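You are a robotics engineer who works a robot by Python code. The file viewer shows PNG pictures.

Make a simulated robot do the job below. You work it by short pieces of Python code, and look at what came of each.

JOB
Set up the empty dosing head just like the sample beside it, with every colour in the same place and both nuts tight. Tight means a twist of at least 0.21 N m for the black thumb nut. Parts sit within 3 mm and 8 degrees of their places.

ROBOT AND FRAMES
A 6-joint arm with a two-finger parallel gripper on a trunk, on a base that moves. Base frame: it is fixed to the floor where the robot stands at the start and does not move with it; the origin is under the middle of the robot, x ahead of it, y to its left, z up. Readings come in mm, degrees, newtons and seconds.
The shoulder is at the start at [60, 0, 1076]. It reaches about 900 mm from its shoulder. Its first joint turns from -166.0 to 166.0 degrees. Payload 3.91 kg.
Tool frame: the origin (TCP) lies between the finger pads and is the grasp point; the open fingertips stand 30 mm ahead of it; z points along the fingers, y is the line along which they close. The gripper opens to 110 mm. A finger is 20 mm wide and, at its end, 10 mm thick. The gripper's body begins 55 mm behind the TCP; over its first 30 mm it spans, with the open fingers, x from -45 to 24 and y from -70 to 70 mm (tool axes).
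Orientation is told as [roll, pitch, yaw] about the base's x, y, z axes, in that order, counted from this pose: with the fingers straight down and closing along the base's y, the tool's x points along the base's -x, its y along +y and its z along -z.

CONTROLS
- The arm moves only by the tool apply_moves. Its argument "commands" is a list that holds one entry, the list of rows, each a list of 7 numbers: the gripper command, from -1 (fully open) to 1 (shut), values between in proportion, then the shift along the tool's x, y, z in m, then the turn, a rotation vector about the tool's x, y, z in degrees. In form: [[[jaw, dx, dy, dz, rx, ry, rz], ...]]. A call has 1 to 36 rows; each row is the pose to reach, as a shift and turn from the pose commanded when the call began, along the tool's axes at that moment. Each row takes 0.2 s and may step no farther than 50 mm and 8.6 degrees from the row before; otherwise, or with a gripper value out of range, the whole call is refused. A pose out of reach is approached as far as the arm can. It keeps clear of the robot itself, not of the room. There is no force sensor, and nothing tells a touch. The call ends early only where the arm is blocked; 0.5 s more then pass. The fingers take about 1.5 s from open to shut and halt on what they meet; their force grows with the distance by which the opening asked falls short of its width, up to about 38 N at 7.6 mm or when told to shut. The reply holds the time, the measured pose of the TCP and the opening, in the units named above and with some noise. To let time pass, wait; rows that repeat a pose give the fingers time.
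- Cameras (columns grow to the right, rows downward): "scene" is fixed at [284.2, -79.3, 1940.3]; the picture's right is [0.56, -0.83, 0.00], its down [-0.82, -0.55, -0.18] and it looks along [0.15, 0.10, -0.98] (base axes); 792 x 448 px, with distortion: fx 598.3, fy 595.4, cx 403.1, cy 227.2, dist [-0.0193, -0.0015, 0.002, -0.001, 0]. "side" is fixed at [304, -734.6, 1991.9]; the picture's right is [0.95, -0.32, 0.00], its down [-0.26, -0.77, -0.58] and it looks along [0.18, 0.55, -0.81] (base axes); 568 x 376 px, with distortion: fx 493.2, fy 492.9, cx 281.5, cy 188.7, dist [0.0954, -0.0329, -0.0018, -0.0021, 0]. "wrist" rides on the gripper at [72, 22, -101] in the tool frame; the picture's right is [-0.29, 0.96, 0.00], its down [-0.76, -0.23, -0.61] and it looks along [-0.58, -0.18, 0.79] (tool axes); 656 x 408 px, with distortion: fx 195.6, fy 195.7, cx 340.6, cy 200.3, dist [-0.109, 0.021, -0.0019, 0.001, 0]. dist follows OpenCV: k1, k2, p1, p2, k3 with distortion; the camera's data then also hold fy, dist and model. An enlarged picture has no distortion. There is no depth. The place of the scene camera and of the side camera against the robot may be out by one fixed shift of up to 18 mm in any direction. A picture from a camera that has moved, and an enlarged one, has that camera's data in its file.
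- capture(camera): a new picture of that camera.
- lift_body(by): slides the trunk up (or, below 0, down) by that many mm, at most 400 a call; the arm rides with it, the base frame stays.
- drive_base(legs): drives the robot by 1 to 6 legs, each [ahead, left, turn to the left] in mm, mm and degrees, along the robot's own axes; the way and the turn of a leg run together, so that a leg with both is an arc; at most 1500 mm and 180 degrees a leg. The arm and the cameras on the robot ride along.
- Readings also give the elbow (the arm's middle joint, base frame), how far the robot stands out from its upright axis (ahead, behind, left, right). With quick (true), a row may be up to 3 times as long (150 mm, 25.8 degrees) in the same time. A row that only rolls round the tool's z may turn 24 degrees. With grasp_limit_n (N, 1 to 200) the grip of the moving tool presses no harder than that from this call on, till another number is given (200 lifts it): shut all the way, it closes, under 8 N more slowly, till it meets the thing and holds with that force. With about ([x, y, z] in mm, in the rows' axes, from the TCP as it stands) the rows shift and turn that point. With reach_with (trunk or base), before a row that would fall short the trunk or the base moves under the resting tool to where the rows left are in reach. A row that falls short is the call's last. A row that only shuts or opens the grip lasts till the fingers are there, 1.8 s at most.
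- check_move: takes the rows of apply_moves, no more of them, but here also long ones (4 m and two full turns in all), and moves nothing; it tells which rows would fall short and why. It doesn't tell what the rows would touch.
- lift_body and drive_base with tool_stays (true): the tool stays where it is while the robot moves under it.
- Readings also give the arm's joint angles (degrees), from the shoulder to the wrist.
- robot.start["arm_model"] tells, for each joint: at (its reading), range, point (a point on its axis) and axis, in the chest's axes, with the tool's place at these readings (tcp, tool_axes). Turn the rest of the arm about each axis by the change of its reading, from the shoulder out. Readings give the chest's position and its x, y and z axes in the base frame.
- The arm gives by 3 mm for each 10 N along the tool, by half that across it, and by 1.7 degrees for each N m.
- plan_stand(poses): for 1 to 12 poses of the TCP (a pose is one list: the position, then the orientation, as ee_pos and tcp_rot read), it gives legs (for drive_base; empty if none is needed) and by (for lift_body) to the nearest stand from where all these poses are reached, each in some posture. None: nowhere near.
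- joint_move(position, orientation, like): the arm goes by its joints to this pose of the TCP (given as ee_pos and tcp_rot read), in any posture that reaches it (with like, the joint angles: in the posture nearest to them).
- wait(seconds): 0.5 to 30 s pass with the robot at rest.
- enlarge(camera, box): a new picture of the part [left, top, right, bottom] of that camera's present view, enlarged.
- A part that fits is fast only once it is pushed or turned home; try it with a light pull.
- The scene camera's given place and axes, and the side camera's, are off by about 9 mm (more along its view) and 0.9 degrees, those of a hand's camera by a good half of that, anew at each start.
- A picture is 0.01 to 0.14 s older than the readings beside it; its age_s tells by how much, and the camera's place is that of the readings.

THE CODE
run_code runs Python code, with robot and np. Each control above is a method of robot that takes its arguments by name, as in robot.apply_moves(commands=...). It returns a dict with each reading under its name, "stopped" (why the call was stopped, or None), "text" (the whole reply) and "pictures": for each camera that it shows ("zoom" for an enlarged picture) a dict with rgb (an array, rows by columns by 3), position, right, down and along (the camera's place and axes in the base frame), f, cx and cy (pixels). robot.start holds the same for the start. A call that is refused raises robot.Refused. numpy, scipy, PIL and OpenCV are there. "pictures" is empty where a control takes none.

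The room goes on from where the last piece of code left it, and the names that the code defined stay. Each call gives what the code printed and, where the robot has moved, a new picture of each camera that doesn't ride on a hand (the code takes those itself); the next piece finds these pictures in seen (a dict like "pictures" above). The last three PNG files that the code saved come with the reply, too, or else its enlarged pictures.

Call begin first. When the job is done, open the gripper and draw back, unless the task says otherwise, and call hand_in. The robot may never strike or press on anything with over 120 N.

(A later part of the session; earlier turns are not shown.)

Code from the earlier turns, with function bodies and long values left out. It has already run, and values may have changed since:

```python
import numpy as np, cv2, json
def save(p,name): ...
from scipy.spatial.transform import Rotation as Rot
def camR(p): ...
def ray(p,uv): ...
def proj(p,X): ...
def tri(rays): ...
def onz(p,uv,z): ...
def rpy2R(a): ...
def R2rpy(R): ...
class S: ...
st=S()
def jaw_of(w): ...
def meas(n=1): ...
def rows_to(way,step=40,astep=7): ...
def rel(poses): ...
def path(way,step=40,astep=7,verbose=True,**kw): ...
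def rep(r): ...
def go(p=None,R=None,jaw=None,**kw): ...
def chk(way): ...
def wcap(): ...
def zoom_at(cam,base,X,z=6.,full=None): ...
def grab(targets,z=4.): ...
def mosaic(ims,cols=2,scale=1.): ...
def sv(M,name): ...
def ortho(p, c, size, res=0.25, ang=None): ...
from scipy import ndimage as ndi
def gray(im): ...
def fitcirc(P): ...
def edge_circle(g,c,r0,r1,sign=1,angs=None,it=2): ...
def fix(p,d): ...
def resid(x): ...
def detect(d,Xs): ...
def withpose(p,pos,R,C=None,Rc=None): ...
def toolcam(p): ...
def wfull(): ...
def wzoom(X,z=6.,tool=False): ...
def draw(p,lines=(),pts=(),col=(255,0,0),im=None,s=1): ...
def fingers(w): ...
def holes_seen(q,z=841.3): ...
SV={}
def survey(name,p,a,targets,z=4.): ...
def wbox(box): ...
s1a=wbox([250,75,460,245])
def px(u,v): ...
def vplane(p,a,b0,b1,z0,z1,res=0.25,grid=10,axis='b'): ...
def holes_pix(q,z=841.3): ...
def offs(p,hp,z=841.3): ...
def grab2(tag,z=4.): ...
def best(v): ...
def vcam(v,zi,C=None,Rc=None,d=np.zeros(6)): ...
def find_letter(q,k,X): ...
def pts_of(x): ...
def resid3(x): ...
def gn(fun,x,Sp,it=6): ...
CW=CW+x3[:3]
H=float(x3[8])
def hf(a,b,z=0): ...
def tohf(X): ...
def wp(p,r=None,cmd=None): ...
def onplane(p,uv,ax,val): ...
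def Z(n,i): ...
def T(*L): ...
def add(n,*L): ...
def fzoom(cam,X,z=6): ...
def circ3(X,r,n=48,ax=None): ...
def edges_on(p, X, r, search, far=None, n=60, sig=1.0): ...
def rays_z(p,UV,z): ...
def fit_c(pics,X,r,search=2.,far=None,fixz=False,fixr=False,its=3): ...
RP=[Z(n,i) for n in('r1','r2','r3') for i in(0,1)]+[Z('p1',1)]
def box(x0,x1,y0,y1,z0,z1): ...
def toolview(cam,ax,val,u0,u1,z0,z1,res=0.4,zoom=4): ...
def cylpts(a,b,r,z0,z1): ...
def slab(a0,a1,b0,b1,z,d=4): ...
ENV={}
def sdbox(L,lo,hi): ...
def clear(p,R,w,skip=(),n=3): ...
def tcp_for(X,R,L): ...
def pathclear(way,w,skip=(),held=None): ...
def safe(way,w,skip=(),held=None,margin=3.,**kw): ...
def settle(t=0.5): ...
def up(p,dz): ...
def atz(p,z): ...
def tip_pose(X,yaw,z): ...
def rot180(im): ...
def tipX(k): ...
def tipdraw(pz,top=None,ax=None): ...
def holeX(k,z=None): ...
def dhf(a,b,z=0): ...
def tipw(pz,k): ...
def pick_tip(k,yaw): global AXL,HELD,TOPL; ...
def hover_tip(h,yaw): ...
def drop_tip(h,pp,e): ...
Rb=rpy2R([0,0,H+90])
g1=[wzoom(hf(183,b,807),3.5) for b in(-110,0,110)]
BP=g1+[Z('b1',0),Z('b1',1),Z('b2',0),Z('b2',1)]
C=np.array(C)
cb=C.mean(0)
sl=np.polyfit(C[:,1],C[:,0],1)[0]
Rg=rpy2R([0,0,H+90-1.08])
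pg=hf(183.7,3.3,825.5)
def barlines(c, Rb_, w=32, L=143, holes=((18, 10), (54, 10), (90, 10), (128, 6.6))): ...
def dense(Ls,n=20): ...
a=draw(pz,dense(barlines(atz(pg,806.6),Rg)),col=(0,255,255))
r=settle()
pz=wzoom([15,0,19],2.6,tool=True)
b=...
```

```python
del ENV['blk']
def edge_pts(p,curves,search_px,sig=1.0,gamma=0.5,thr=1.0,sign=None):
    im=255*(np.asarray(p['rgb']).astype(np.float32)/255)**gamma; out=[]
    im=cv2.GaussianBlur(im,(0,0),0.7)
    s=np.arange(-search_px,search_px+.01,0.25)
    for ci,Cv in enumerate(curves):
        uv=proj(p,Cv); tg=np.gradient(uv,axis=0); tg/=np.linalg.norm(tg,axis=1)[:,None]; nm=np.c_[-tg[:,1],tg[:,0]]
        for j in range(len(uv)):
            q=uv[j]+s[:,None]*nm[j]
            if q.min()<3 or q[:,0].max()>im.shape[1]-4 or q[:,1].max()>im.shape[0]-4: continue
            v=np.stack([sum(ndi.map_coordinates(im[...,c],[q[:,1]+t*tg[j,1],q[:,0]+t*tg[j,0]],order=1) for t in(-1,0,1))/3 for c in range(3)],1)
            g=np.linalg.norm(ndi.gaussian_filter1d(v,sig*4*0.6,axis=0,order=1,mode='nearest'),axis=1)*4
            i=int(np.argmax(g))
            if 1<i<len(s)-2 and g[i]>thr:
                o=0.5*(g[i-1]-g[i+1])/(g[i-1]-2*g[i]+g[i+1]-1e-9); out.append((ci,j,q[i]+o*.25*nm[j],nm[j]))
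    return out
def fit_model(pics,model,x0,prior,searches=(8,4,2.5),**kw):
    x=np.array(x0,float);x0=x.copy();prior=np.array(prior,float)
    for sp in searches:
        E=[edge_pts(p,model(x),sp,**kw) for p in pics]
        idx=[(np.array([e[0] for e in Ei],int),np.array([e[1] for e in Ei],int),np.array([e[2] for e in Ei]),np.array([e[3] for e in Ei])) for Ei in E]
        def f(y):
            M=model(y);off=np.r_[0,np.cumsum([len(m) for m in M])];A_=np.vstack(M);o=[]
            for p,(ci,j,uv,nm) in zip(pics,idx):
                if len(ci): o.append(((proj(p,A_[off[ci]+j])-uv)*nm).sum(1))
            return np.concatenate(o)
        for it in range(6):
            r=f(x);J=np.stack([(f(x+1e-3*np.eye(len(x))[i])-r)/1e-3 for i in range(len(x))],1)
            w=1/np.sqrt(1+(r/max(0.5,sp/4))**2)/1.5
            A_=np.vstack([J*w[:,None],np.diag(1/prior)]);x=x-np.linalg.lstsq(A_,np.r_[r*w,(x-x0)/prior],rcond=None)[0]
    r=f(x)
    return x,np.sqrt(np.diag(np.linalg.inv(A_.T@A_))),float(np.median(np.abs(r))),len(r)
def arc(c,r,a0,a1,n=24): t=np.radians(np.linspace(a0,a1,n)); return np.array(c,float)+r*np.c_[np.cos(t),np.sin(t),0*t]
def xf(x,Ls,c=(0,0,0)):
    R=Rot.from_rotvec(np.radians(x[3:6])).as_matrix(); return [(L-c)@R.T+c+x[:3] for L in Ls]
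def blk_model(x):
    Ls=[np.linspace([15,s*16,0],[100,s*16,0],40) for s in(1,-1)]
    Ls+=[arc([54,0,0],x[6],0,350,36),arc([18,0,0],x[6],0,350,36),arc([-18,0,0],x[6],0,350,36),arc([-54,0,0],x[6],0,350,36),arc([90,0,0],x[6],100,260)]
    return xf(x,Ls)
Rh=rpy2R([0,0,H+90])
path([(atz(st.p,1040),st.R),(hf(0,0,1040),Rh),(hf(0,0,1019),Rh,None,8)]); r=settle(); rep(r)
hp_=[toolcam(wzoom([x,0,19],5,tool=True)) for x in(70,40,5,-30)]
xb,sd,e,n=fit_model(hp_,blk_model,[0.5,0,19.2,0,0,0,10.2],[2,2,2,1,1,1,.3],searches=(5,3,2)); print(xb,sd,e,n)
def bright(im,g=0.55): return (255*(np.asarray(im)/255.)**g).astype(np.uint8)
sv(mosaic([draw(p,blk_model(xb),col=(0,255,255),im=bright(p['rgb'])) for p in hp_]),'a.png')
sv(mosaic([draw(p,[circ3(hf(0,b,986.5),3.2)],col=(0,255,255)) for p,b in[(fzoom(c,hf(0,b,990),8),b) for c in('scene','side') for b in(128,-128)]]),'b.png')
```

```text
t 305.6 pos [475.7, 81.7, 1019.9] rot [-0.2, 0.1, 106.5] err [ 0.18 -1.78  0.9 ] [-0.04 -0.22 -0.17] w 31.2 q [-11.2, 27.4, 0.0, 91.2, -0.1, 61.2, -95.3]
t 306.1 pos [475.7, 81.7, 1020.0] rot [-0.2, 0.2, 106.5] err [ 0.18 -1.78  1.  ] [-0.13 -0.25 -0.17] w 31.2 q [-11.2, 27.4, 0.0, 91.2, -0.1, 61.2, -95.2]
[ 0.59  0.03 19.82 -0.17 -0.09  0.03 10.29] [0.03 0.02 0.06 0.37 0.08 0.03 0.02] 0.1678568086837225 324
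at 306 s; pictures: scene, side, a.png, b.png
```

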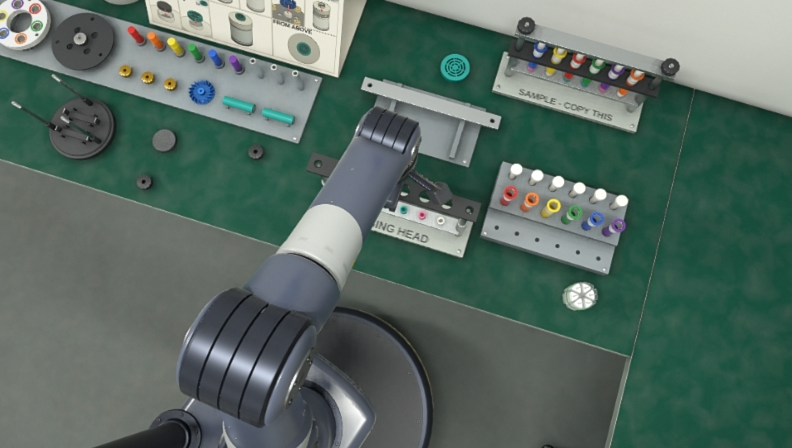

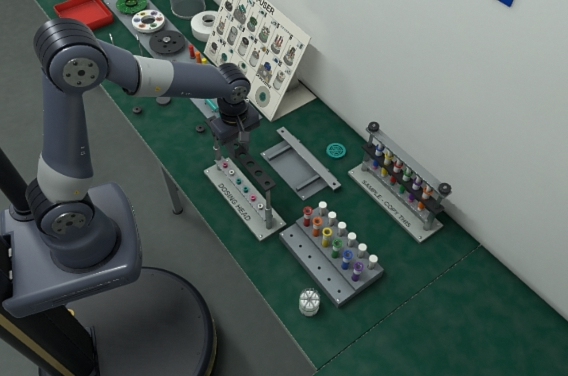

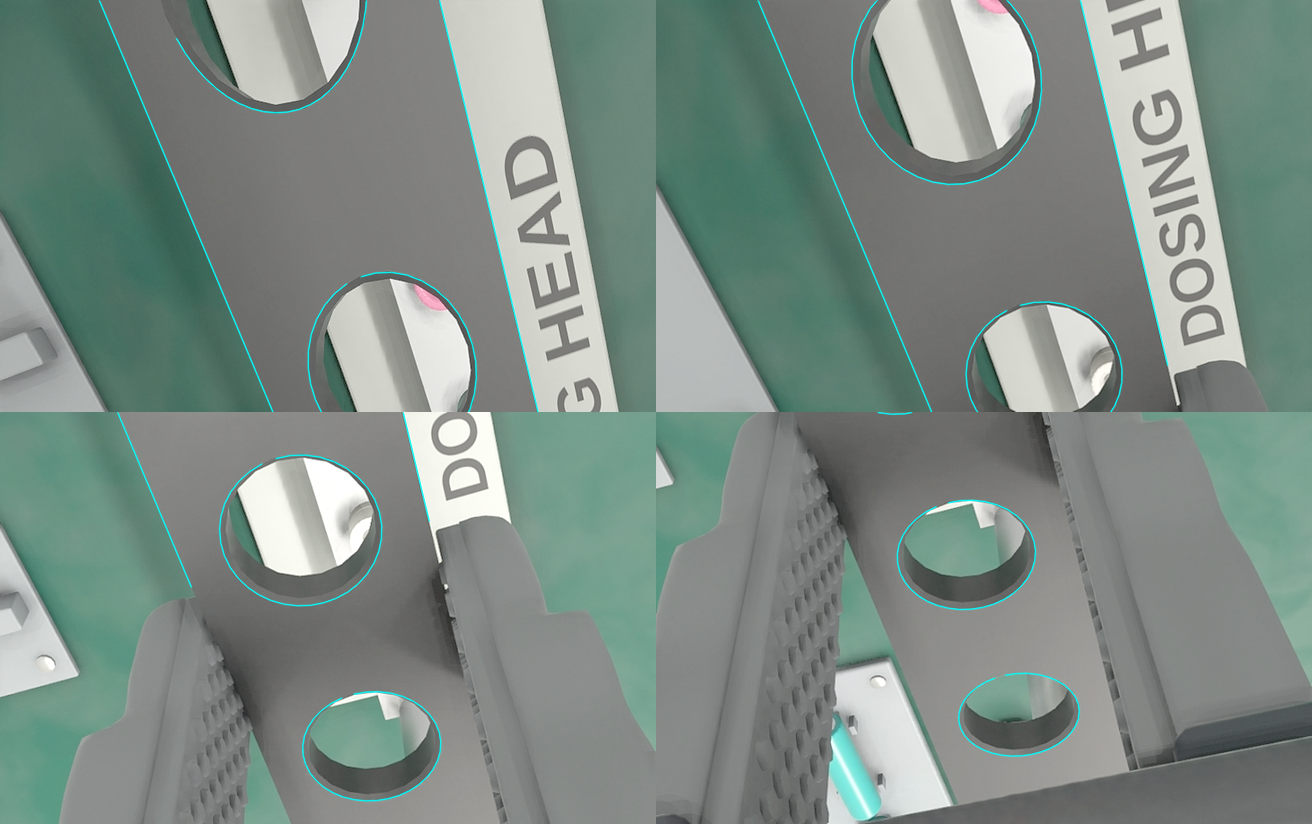

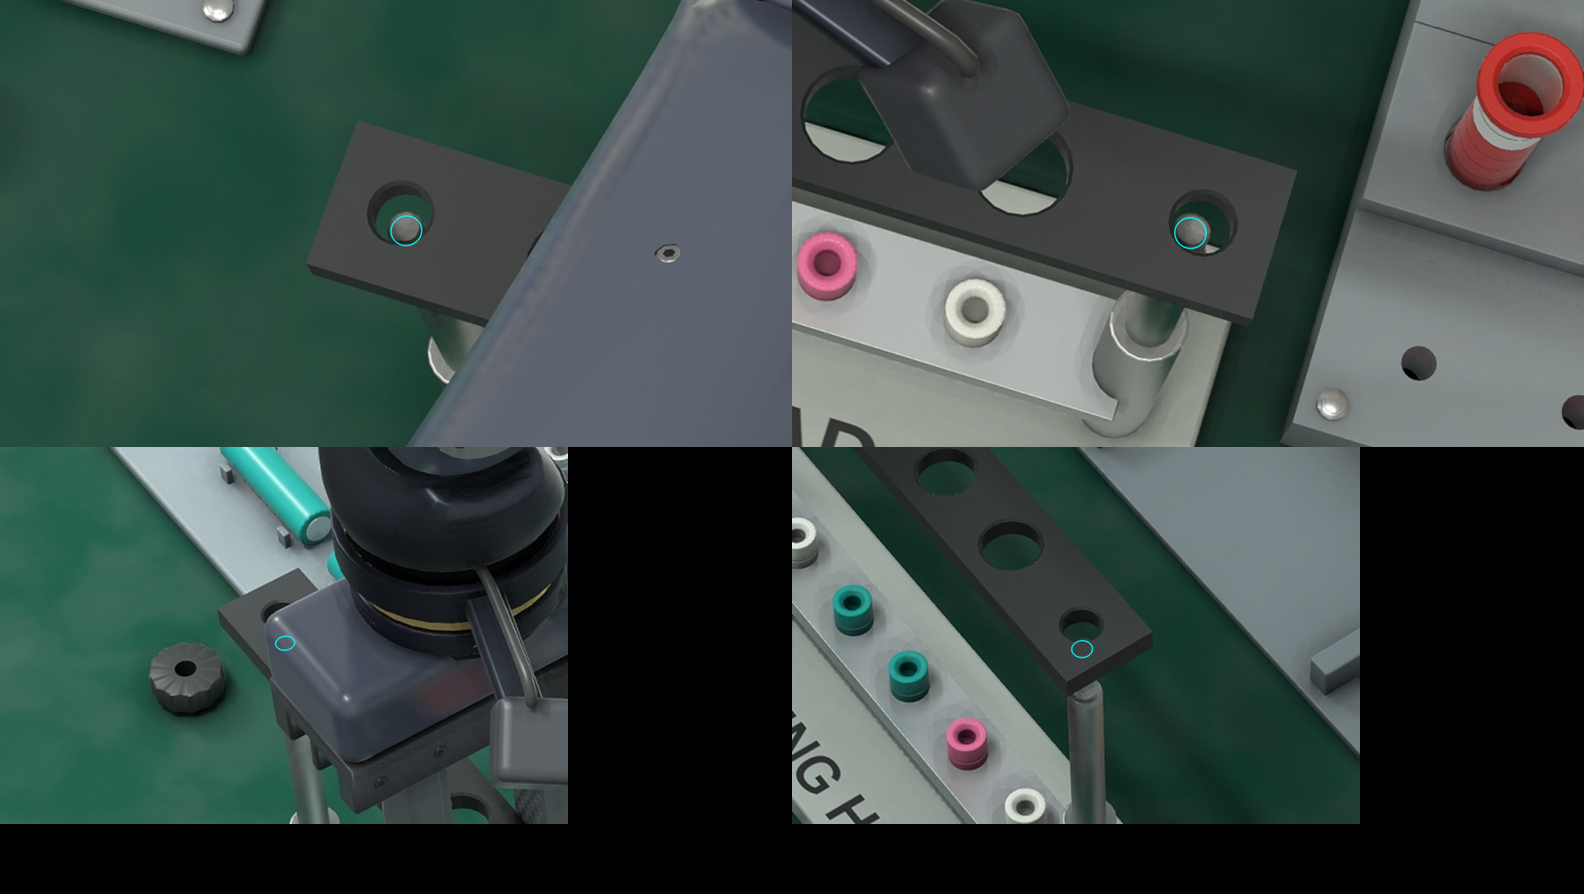

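```python
def ends(zbar,rh,show=True):
    out=[];ims=[]
    for b in(128,-128):
        pz=fzoom('scene',hf(0,b,986),10)
        s=fit_c([pz],hf(0,b,986),3.8,0.9,fixz=True); h=fit_c([pz],hf(0,b,zbar),rh,1.5,fixz=True,fixr=True)
        out.append((tohf(h[0])-tohf(s[0]))[:2]); print(b,'stud',tohf(s[0]),np.round(s[1:],2),'hole',tohf(h[0]),np.round(h[2:],2),'hole-stud',out[-1])
        im=draw(pz,[circ3(s[0],s[1]),circ3(h[0],h[1])],col=(0,255,255),im=bright(pz['rgb'],.7)); ims+= [im[110:340,270:520],bright(pz['rgb'],.7)[110:340,270:520]]
    return np.array(out),mosaic(ims,4,1.4)
go(hf(0,0.6,1006.3),step=3); settle()
o,im=ends(986.5,6.6); sv(im,'a.png')
```

```text
t 307.4 pos [474.9, 83.3, 1005.5] rot [-0.2, 0.2, 106.5] err [-0.45 -0.75 -0.8 ] [-0.13 -0.25 -0.17] w 31.2 q [-11.3, 28.7, 0.0, 92.0, -0.1, 59.1, -95.1]
128 stud [  0.65 128.65 986.  ] [ 3.07  0.06 60.  ] hole [  0.49 128.35 986.5 ] [ 0.16 60.  ] hole-stud [-0.16 -0.3 ]
-128 stud [   0.42 -128.5   986.  ] [ 3.42  0.15 59.  ] hole [  -0.29 -128.21  986.5 ] [ 0.18 60.  ] hole-stud [-0.71  0.29]
at 308 s; pictures: scene, side, a.png
```

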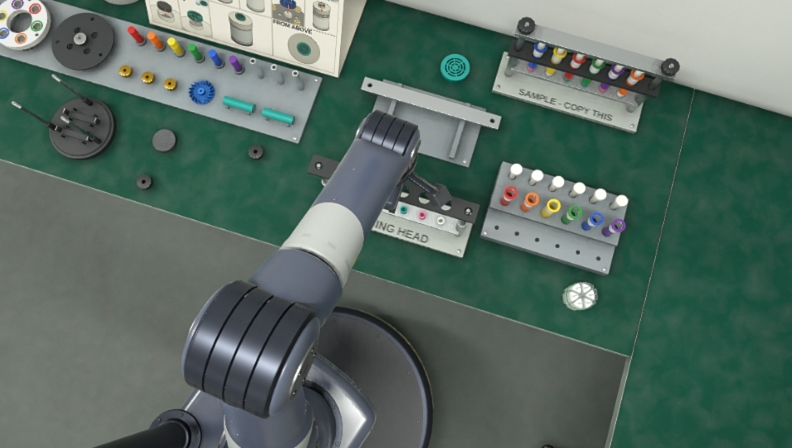

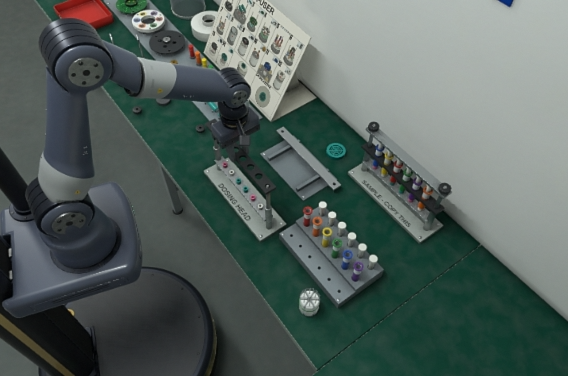

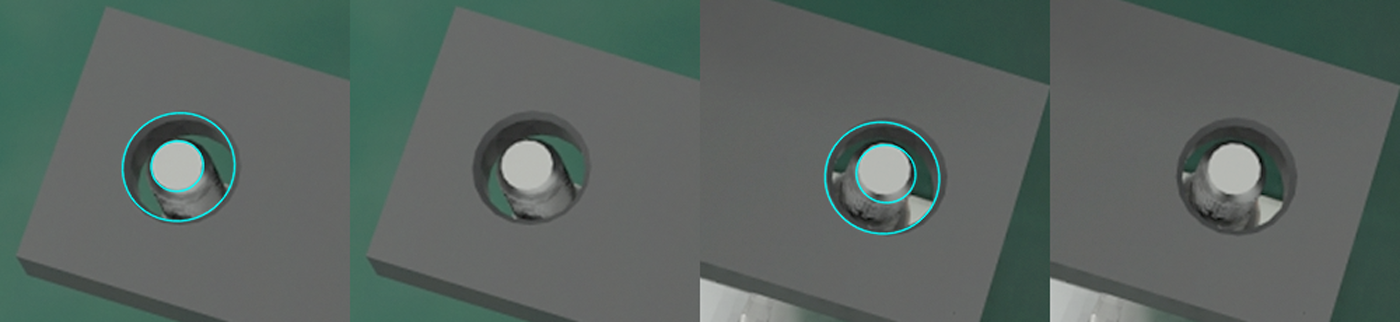

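```python
def ends(zbar,rh):
    out=[];ims=[]
    for b in(128,-128):
        pz=fzoom('scene',hf(0,b,986),10); pb=dict(pz); pb['rgb']=bright(pz['rgb'],.6)
        s=fit_c([pz],hf(.7,b*1.005,986),3.05,0.6,fixz=True,fixr=True)
        h=fit_c([pb],atz(s[0],zbar),rh,1.0,fixz=True,fixr=True); h=fit_c([pb],h[0],rh,0.4,fixz=True,fixr=True,its=1)
        out.append((tohf(h[0])-tohf(s[0]))[:2]); print(b,'stud',tohf(s[0]),np.round(s[1:],2),'hole',tohf(h[0]),np.round(h[2:],2),'hole-stud',out[-1])
        im=draw(pz,[circ3(s[0],s[1]),circ3(h[0],h[1])],col=(0,255,255),im=bright(pz['rgb'],.7)); ims+= [im[110:340,270:520],bright(pz['rgb'],.7)[110:340,270:520]]
    return np.array(out),mosaic(ims,4,1.4)
def Rz(d): return Rot.from_euler('z',d,degrees=True).as_matrix()
go(st.p+dhf(.45,.5),Rz(0.2)@st.R); settle()
o,im=ends(986.5,7.0); sv(im,'a.png')
```

```text
t 308.4 pos [475.6, 83.3, 1006.4] rot [-0.1, 0.2, 107.1] err [-0.03 -1.36  0.1 ] [-0.16 -0.15  0.23] w 31.2 q [-11.4, 28.7, 0.0, 91.8, -0.2, 59.3, -95.6]
128 stud [  0.72 128.66 986.  ] [ 3.05  0.05 60.  ] hole [  0.25 128.44 986.5 ] [ 0.07 60.  ] hole-stud [-0.47 -0.23]
-128 stud [   0.88 -128.15  986.  ] [ 3.05  0.05 60.  ] hole [   2.07 -128.26  986.5 ] [ 0.07 60.  ] hole-stud [ 1.2 -0.1]
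at 309 s; pictures: scene, side, a.png
```

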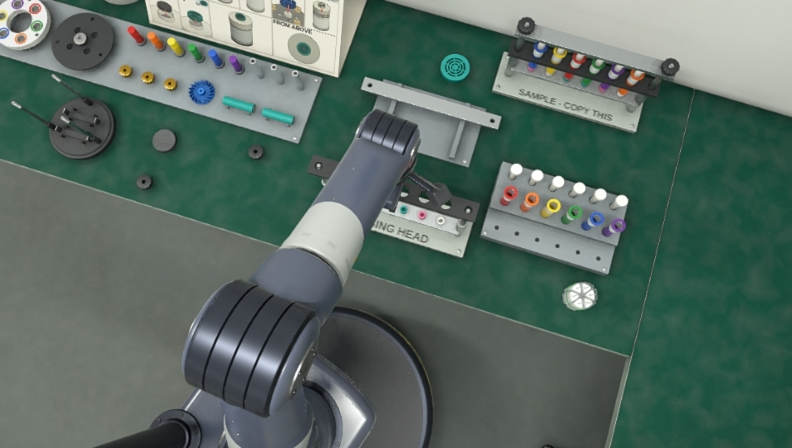

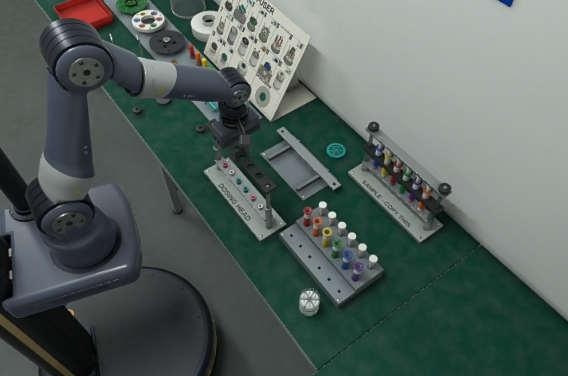

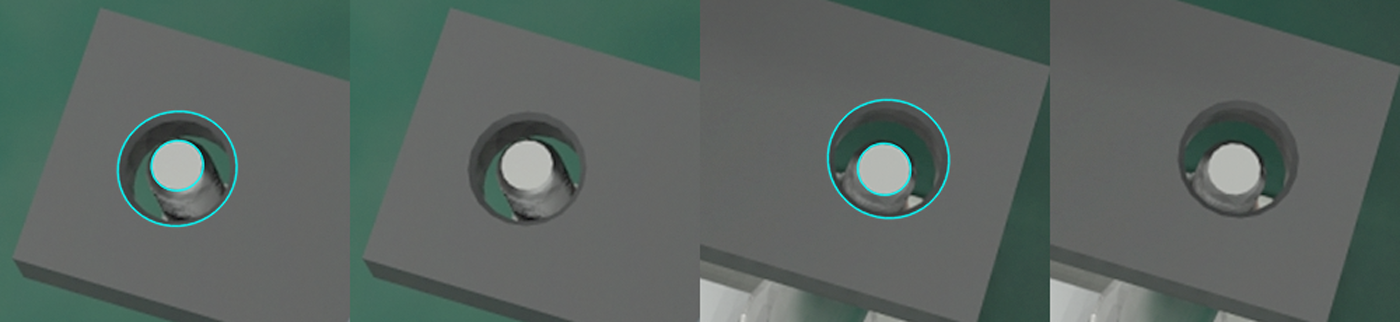

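```python
go(st.p+dhf(-.3,.1),Rz(-0.2)@st.R); settle()
o,im=ends(986.5,6.9)
def barpose():
    hp_=[toolcam(wzoom([x,0,19],5,tool=True)) for x in(70,40,5,-30)]
    x,sd,e,n=fit_model(hp_,blk_model,xb,[3,3,3,2,3,2,.01],searches=(12,6,3,2)); print('bar in hand',x[:6],round(e,2),n); return x
go(atz(st.p,993),step=3); settle(); barpose()
go(atz(st.p,987),step=1.5); settle(); barpose()
sv(mosaic([fzoom('scene',hf(0,128,970),10),fzoom('scene',hf(0,-128,970),10),fzoom('side',hf(0,-128,970),8)],2),'a.png')
```

```text
t 309.5 pos [475.6, 84.8, 1006.4] rot [0.0, 0.2, 106.5] err [0.28 0.13 0.1 ] [-0.19 -0.06 -0.17] w 31.2 q [-11.6, 28.7, 0.0, 91.9, -0.2, 59.3, -94.8]
128 stud [  0.73 128.7  986.  ] [ 3.05  0.05 60.  ] hole [  0.99 129.56 986.5 ] [ 0.03 60.  ] hole-stud [0.26 0.86]
-128 stud [   0.88 -128.16  986.  ] [ 3.05  0.05 60.  ] hole [   0.57 -127.19  986.5 ] [ 0.03 60.  ] hole-stud [-0.32  0.97]
t 311.3 pos [475.7, 84.4, 993.1] rot [0.0, 0.2, 106.5] err [ 0.38 -0.27  0.1 ] [-0.19 -0.06 -0.17] w 31.2 q [-11.5, 29.9, 0.0, 92.8, -0.2, 57.2, -94.9]
bar in hand [ 0.59  0.02 19.8  -0.44 -0.05  0.03] 0.15 327
t 312.9 pos [474.2, 84.2, 988.4] rot [0.0, 0.2, 106.5] err [-1.12 -0.47  1.4 ] [-0.19 -0.06 -0.17] w 31.2 q [-11.5, 30.6, 0.0, 93.1, -0.2, 56.2, -95.0]
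bar in hand [ 0.59  0.02 19.8  -0.4  -0.06  0.03] 0.16 329
at 313 s; pictures: scene, side, a.png
```

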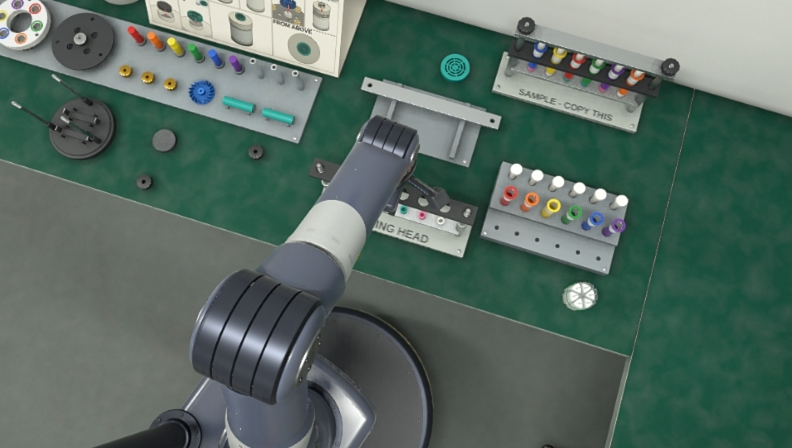

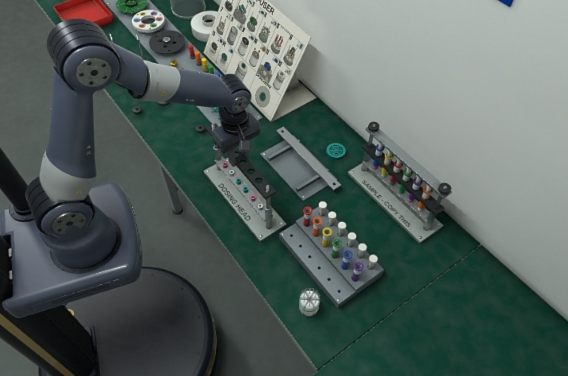

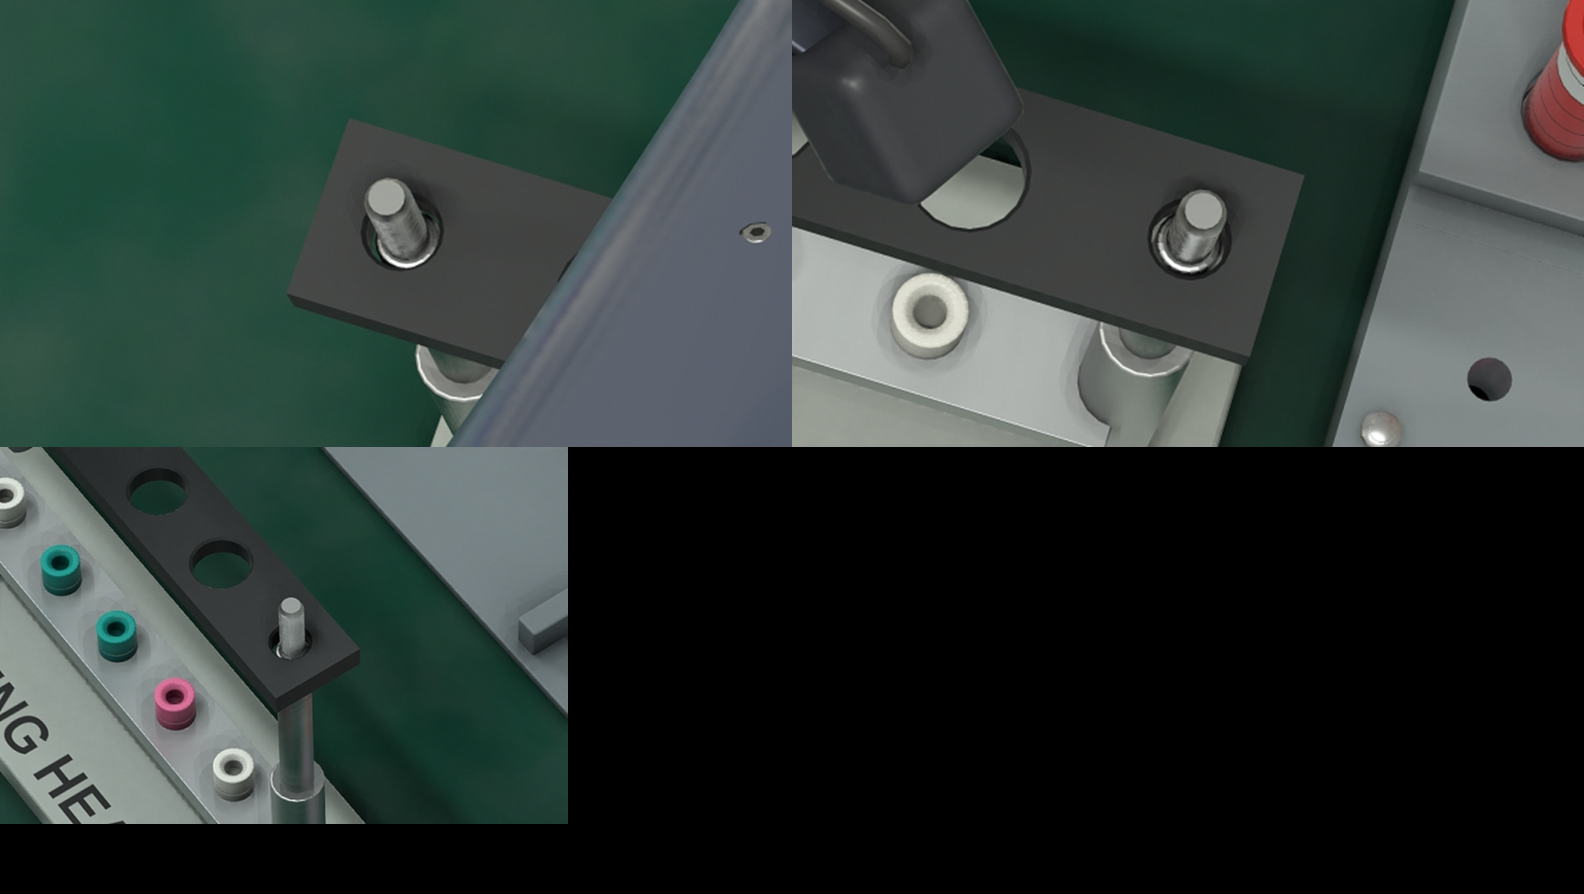

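```python
p0=hf(0,0.4,916.3); print(clear(p0,st.R,42))
go(atz(p0,970),step=3); settle(); barpose()
go(atz(p0,921),step=5); settle(); barpose()
go(atz(p0,916.0),step=1.5); settle(); x=barpose()
go(jaw=jaw_of(44)); settle(); x=barpose()
go(atz(p0,960),step=8); settle()
ENV['guide']=slab(-16,16,-143,143,896.5,2)
sv(mosaic([fzoom('side',hf(0,-60,900),4),fzoom('scene',hf(0,-90,900),6)],2),'a.png')
```

```text
[(31.2, 'postR', 'cam'), (37.2, 'ht2', 'ftip'), (37.3, 'ht3', 'ftip')]
t 314.9 pos [475.0, 82.9, 971.6] rot [0.0, 0.2, 106.6] err [-0.4  -0.96  1.6 ] [-0.19 -0.06 -0.07] w 31.2 q [-11.4, 32.3, 0.0, 94.0, -0.2, 53.6, -95.1]
bar in hand [ 0.59  0.02 19.8  -0.38 -0.07  0.04] 0.16 330
t 317.7 pos [474.7, 83.7, 921.4] rot [0.0, 0.2, 106.6] err [-0.7  -0.16  0.4 ] [-0.19 -0.06 -0.07] w 31.2 q [-11.4, 37.9, 0.0, 95.8, -0.2, 46.2, -95.0]
bar in hand [ 0.59  0.03 19.83 -0.14 -0.1   0.03] 0.15 327
t 319.0 pos [473.8, 83.7, 917.9] rot [-0.1, 0.1, 106.6] err [-1.6  -0.16  1.9 ] [-0.07 -0.12 -0.07] w 31.2 q [-11.4, 38.3, 0.0, 95.9, -0.1, 45.6, -95.2]
bar in hand [ 0.59  0.03 19.82 -0.16 -0.14  0.03] 0.15 327
t 320.1 pos [474.7, 83.9, 916.8] rot [0.0, 0.1, 106.6] err [-0.7   0.04  0.8 ] [-0.1  -0.03 -0.07] w 44.6 q [-11.4, 38.5, 0.0, 96.0, -0.1, 45.4, -95.1]
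bar in hand [ 0.68 -0.12 18.24 -0.07 -0.17  0.03] 0.16 329
t 322.7 pos [475.3, 83.0, 959.6] rot [0.0, 0.1, 106.6] err [-0.1  -0.86 -0.4 ] [-0.1  -0.03 -0.07] w 44.6 q [-11.3, 33.5, 0.0, 94.5, -0.1, 52.0, -95.3]
at 323 s; pictures: scene, side, a.png
```

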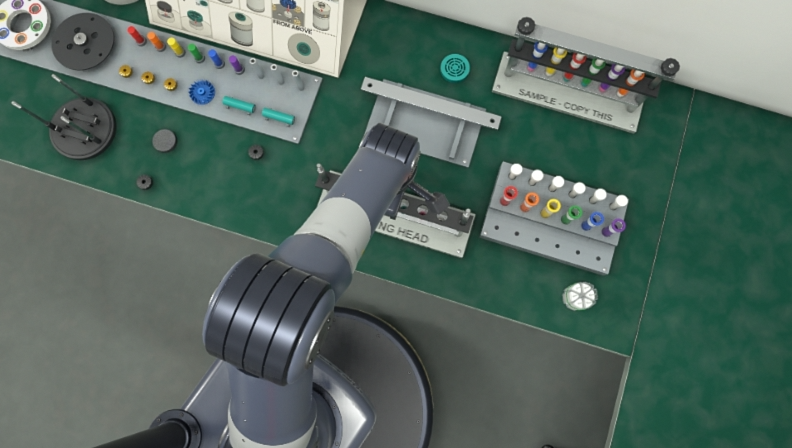

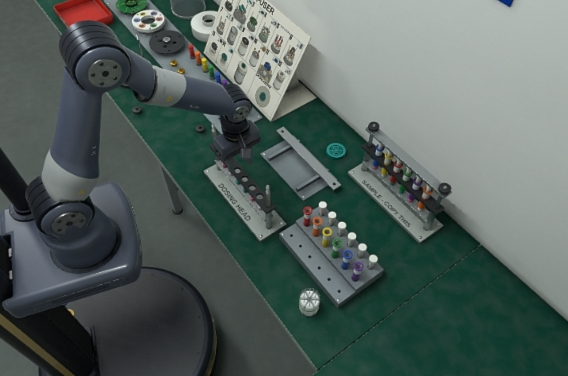

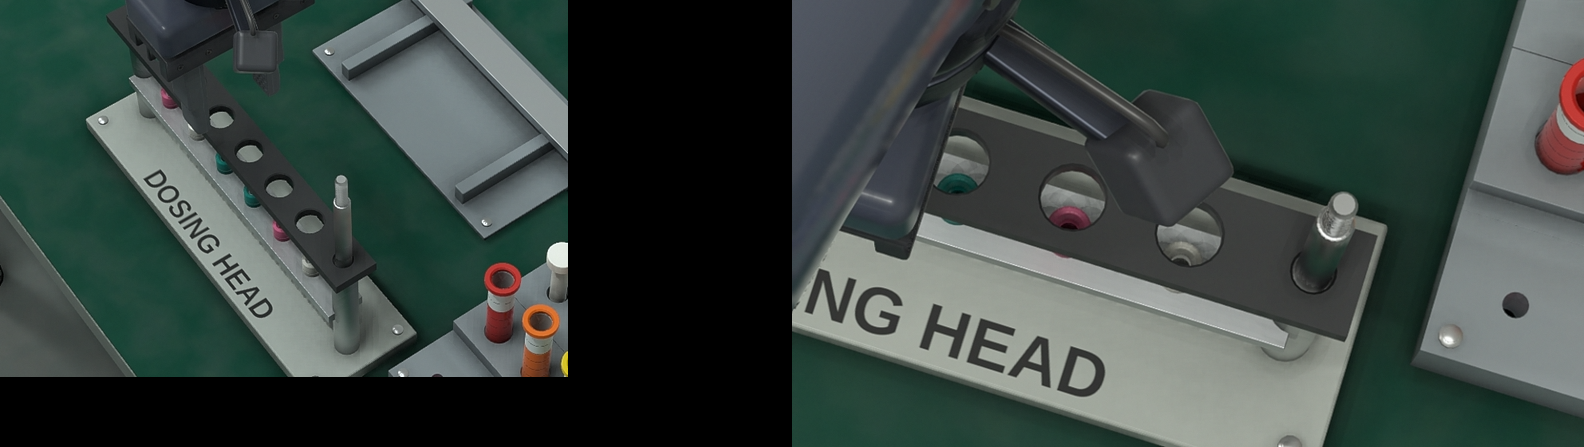

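```python
ZG=898.2; ENV['guide']=slab(-16,16,-143,143,ZG,2)
def barX(k): return hf(80.15,-195.2-40*k,885.5)
Rv=rpy2R([0,0,H+90])
for k in range(6): print(k,chk([(up(barX(k),18),Rv)]),'|',chk([(up(barX(k),120),Rv)]),'|',chk([(atz(barX(k),1040),Rv)]))
X=barX(0); p=up(X,18)
safe([(atz(st.p,1050),st.R,jaw_of(34)),(atz(p,1050),Rv),(up(p,18),Rv)],34)
settle(); pz=wzoom(up(X,-20),4); pz2=wzoom(up(barX(1),-20),4)
for k,pc in((0,pz),(1,pz2)):
    o=fit_c([pc],barX(k),12,1.2,1,fixz=True,fixr=True); print(tohf(o[0]),o[1:])
    o=fit_c([pc]+RP,barX(k),12,0.8,1); print(tohf(o[0]),o[1:])
sv(mosaic([draw(pc,[circ3(barX(k),12),circ3(up(barX(k),-4),12),circ3(barX(k),8.5),circ3(up(barX(k),-67),9)],col=(0,255,255)) for k,pc in((0,pz),(1,pz2))],1,1.5),'a.png')
```

```text
0 every row is in reach | every row is in reach | every row is in reach
1 every row is in reach | every row is in reach | every row is in reach
2 every row is in reach | every row is in reach | every row is in reach
3 every row is in reach | every row is in reach | every row is in reach
4 every row is in reach | every row is in reach | every row is in reach
5 every row is in reach | every row is in reach | every row is in reach
clearance (7.4, 'bar0', 'ftip')
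t 326.4 pos [608.7, -81.1, 921.0] rot [0.0, 0.1, 106.6] err [ 0.4  -0.58 -0.5 ] [-0.1  -0.03 -0.07] w 33.5 q [8.4, 53.4, 0.0, 65.9, -0.1, 60.6, -115.0]
[  80.62 -193.87  885.5 ] (np.float64(12.000000538240666), 0.04012557233853187, 33)
[  80.22 -194.84  886.24] (np.float64(11.965426844043428), 0.19629845168436866, 164)
[  80.61 -234.45  885.5 ] (np.float64(12.000000373435942), 0.026940766487266288, 33)
[  80.12 -235.05  886.33] (np.float64(11.902965259319707), 0.13675259189066935, 250)
at 327 s; pictures: scene, side, a.png
```

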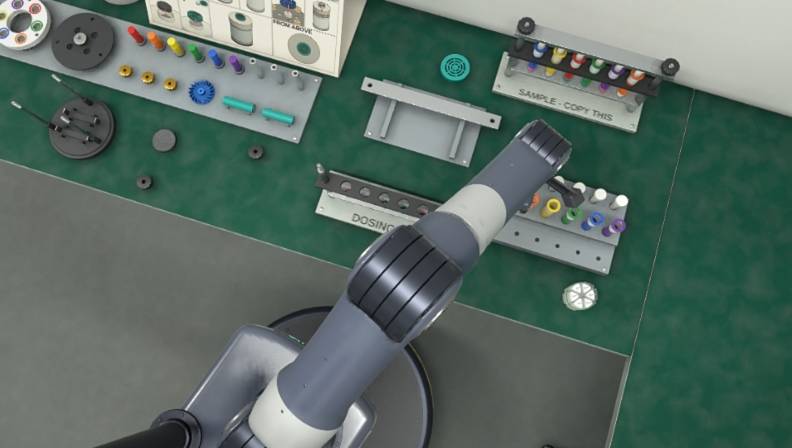

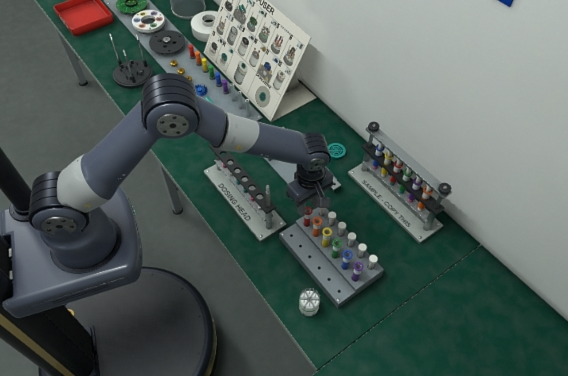

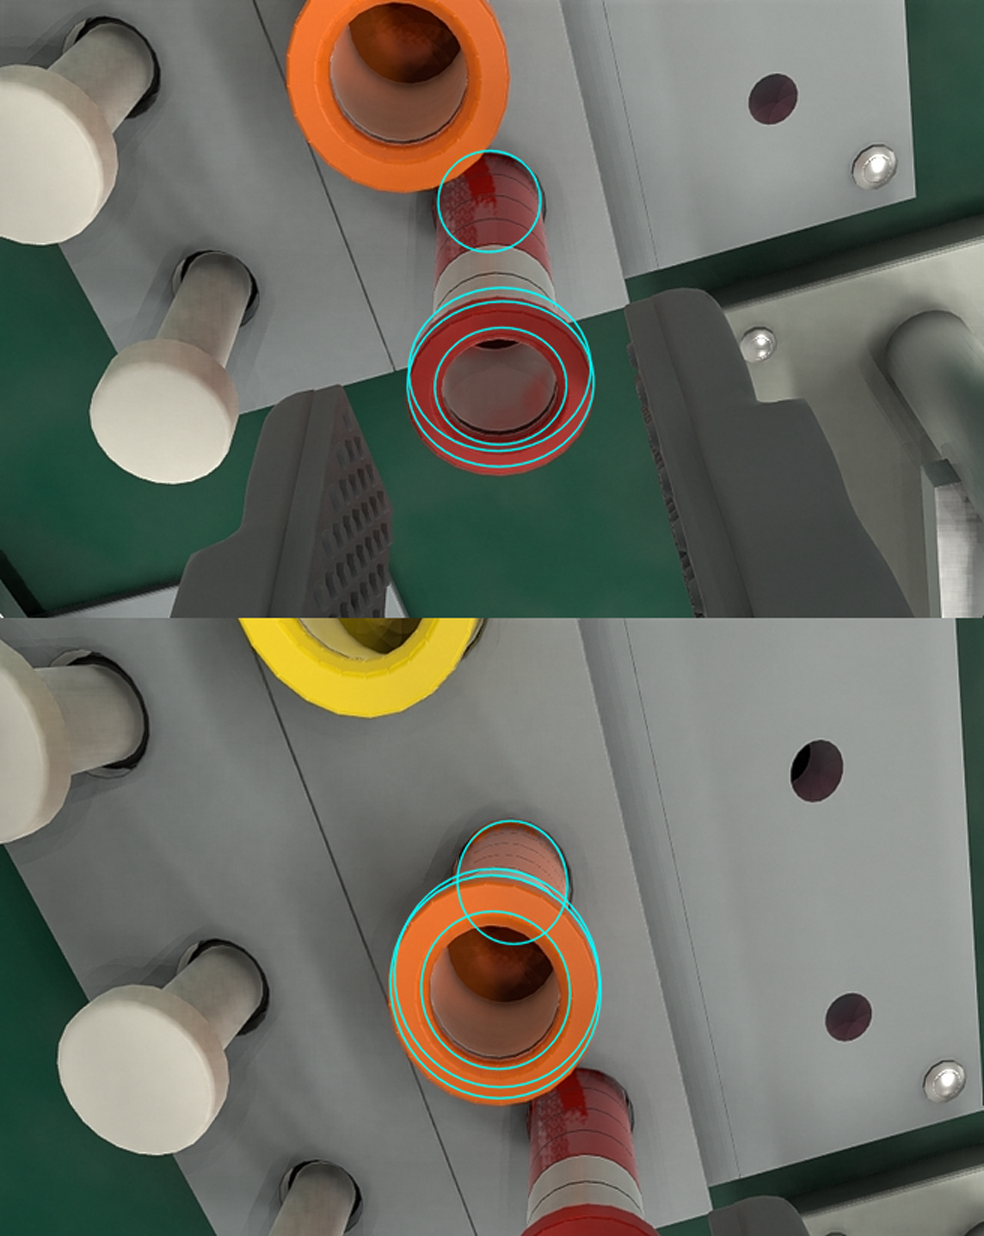

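```python
def barX(k): return hf(80.2,-195.1-40*k,886.4)
X=barX(0); p=up(X,18)+dhf(.2,.3)
go(p,step=4); go(jaw=1,grasp_limit_n=20); r=settle(); rep(r)
a=toolcam(wzoom([0,0,40],4,tool=True))
go(up(p,45),step=5); go(up(p,125),step=15); r=settle(); rep(r); del ENV['bar0']
b=toolcam(wzoom([0,0,45],4.5,tool=True))
def cyl_sil(c,ax,r,t0,t1,cam,n=20):
    v=cam-c; v=v-ax*(v@ax); d=np.linalg.norm(v); e1=v/d; e2=np.cross(ax,e1); al=np.arccos(r/d)
    return [np.linspace(c+ax*t0,c+ax*t1,n)+r*(np.cos(al)*e1+s*np.sin(al)*e2) for s in(1,-1)]
def arc_ax(c,ax,r,cam,a0,a1,n=20):
    v=cam-c; v=v-ax*(v@ax); e1=v/np.linalg.norm(v); e2=np.cross(ax,e1); t=np.radians(np.linspace(a0,a1,n))
    return c+r*(np.outer(np.cos(t),e1)+np.outer(np.sin(t),e2))
def axis_of(x): ax=np.array([np.tan(np.radians(x[3])),np.tan(np.radians(x[4])),1.]); return ax/np.linalg.norm(ax)
def barrel_model(x,cam=None):
    cam=CW if cam is None else cam
    c=x[:3];ax=axis_of(x)
    return [arc_ax(c,ax,12,cam,125,235),arc_ax(c+4*ax,ax,12,cam,-60,60),arc_ax(c+x[5]*ax,ax,9,cam,-75,75)]+cyl_sil(c,ax,9,30,74,cam)
x0=np.array([0,0,18,0,0,78.])
sv(mosaic([draw(a,barrel_model(x0),col=(0,255,255)),draw(b,barrel_model(x0),col=(0,255,255)),b,fzoom('side',up(st.p,-70),6)],2),'a.png')
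```

```text
t 328.4 pos [608.9, -79.9, 903.6] rot [0.0, 0.1, 106.6] err [ 0.48  0.17 -0.8 ] [-0.1  -0.03 -0.07] w 33.5 q [8.3, 54.9, 0.0, 66.2, -0.1, 58.7, -114.9]
t 329.3 pos [608.9, -80.0, 904.0] rot [0.1, 0.2, 106.6] err [ 0.48  0.07 -0.4 ] [-0.22  0.04 -0.07] w 23.2 q [8.3, 54.9, 0.0, 66.1, -0.2, 58.9, -114.8]
t 329.8 pos [609.1, -80.4, 903.9] rot [0.1, 0.2, 106.6] err [ 0.68 -0.33 -0.5 ] [-0.22  0.04 -0.07] w 23.2 q [8.3, 55.0, 0.0, 66.0, -0.2, 58.9, -114.8]
t 332.0 pos [608.2, -80.6, 950.1] rot [0.1, 0.2, 106.6] err [-0.22 -0.53  0.7 ] [-0.22  0.04 -0.07] w 23.2 q [8.4, 50.9, 0.0, 64.8, -0.2, 64.2, -114.9]
t 333.7 pos [609.5, -80.0, 1030.1] rot [0.1, 0.2, 106.6] err [1.08 0.07 0.7 ] [-0.22  0.04 -0.07] w 23.2 q [8.3, 45.3, 0.0, 60.1, -0.2, 74.6, -114.9]
t 334.2 pos [609.4, -80.2, 1029.9] rot [0.1, 0.2, 106.6] err [ 0.98 -0.13  0.5 ] [-0.22  0.04 -0.07] w 23.2 q [8.3, 45.3, 0.0, 60.1, -0.2, 74.6, -114.9]
at 334 s; pictures: scene, side, a.png
```

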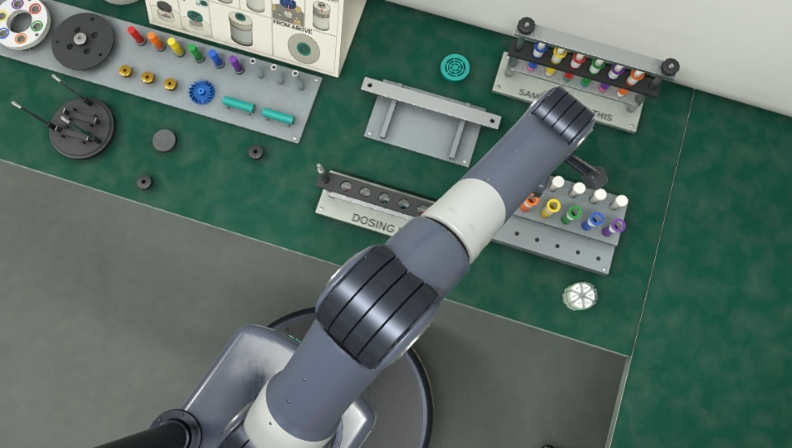

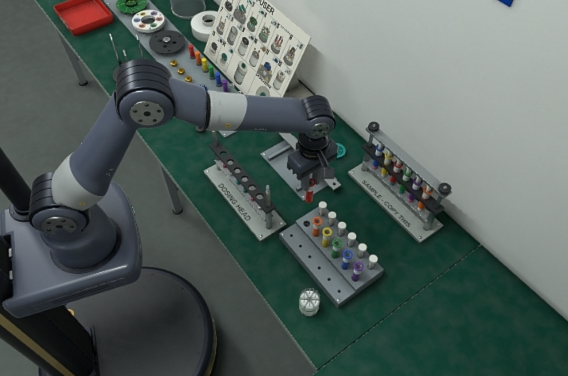

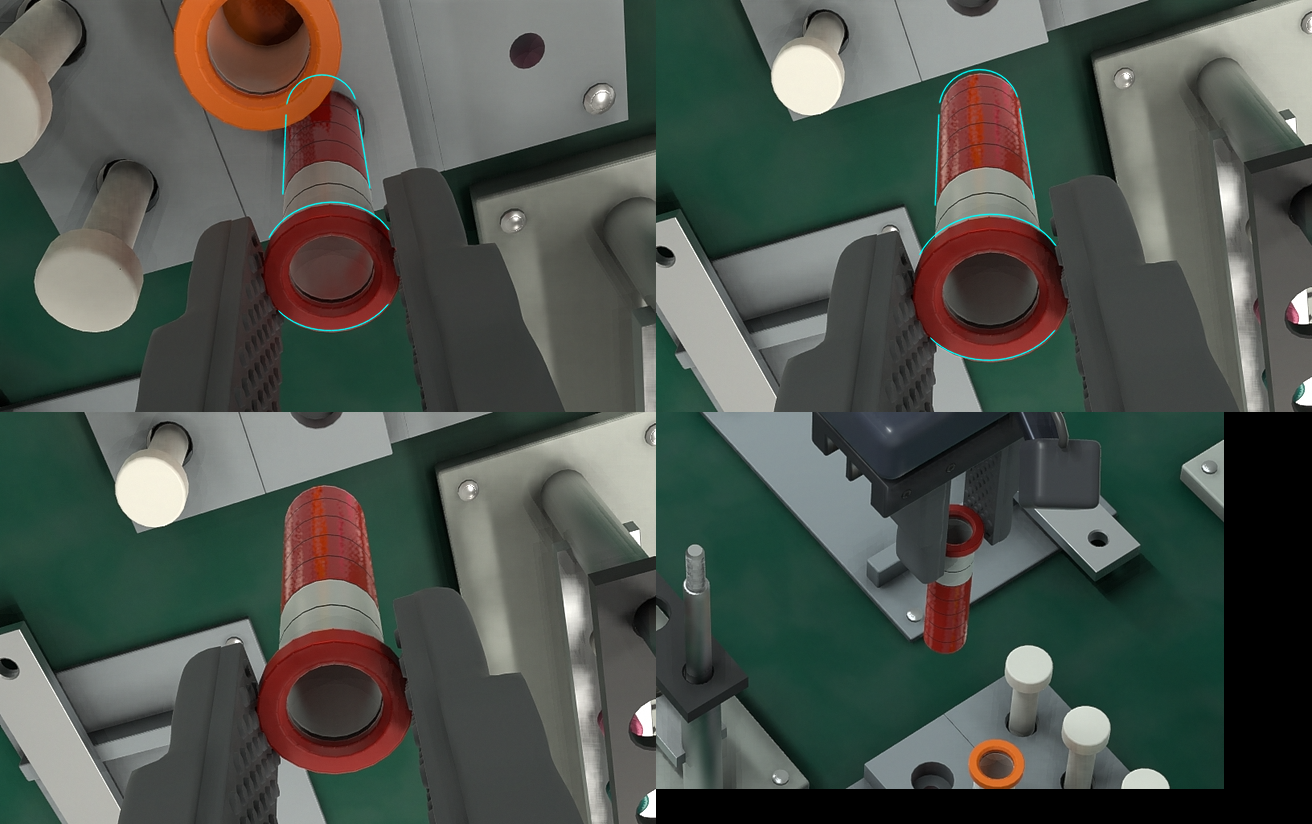

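```python
sd_=fzoom('side',up(st.p,-60),8); Rr=rpy2R(st.last['tcp_rot'])
def to_tool(p,pos,R):
    q=dict(p); q['position']=R.T@(p['position']-pos); q['right'],q['down'],q['along']=(R.T@camR(p)).T; return q
sdt=to_tool(sd_,st.p,Rr)
xs,sd,e,n=fit_model([sdt],lambda x:barrel_model(x,sdt['position']),[0,0,18,0,0,76],[3,3,3,.3,.3,5],searches=(8,4,2)); print('side',xs,sd,e,n)
xw,sd,e,n=fit_model([b],barrel_model,[0,0,18,0,0,76],[1,1,1,.3,1,5],searches=(6,3,2)); print('wrist',xw,sd,e,n)
xw2,sd,e,n=fit_model([b],barrel_model,[0,0,18,0,0,76],[1,1,1,3,3,5],searches=(6,3,2)); print('wrist free',xw2,sd,e,n)
sv(mosaic([draw(sdt,barrel_model(xs,sdt['position']),col=(0,255,255)),draw(b,barrel_model(xw),col=(0,255,255))],2,1.3),'a.png')
sv(vplane(wp(s1a,SV['s1']['r'],SV['s1']['cmd'][0]),352,-150,-260,830,940,0.1,5),'b.png')
```

```text
side [-0.39 -0.89 17.79 -0.07  0.15 76.67] [1.26 1.14 2.27 0.24 0.24 0.65] 0.2639280282393624 86
wrist [-0.5  -0.02 18.07  0.09  0.2  76.52] [0.2  0.09 0.33 0.23 0.11 0.99] 0.14199978011489528 100
wrist free [-0.52 -0.02 18.08  0.24  0.23 75.94] [0.2  0.09 0.33 0.35 0.12 1.39] 0.13594536786892814 100
at 334 s; pictures: a.png, b.png
```

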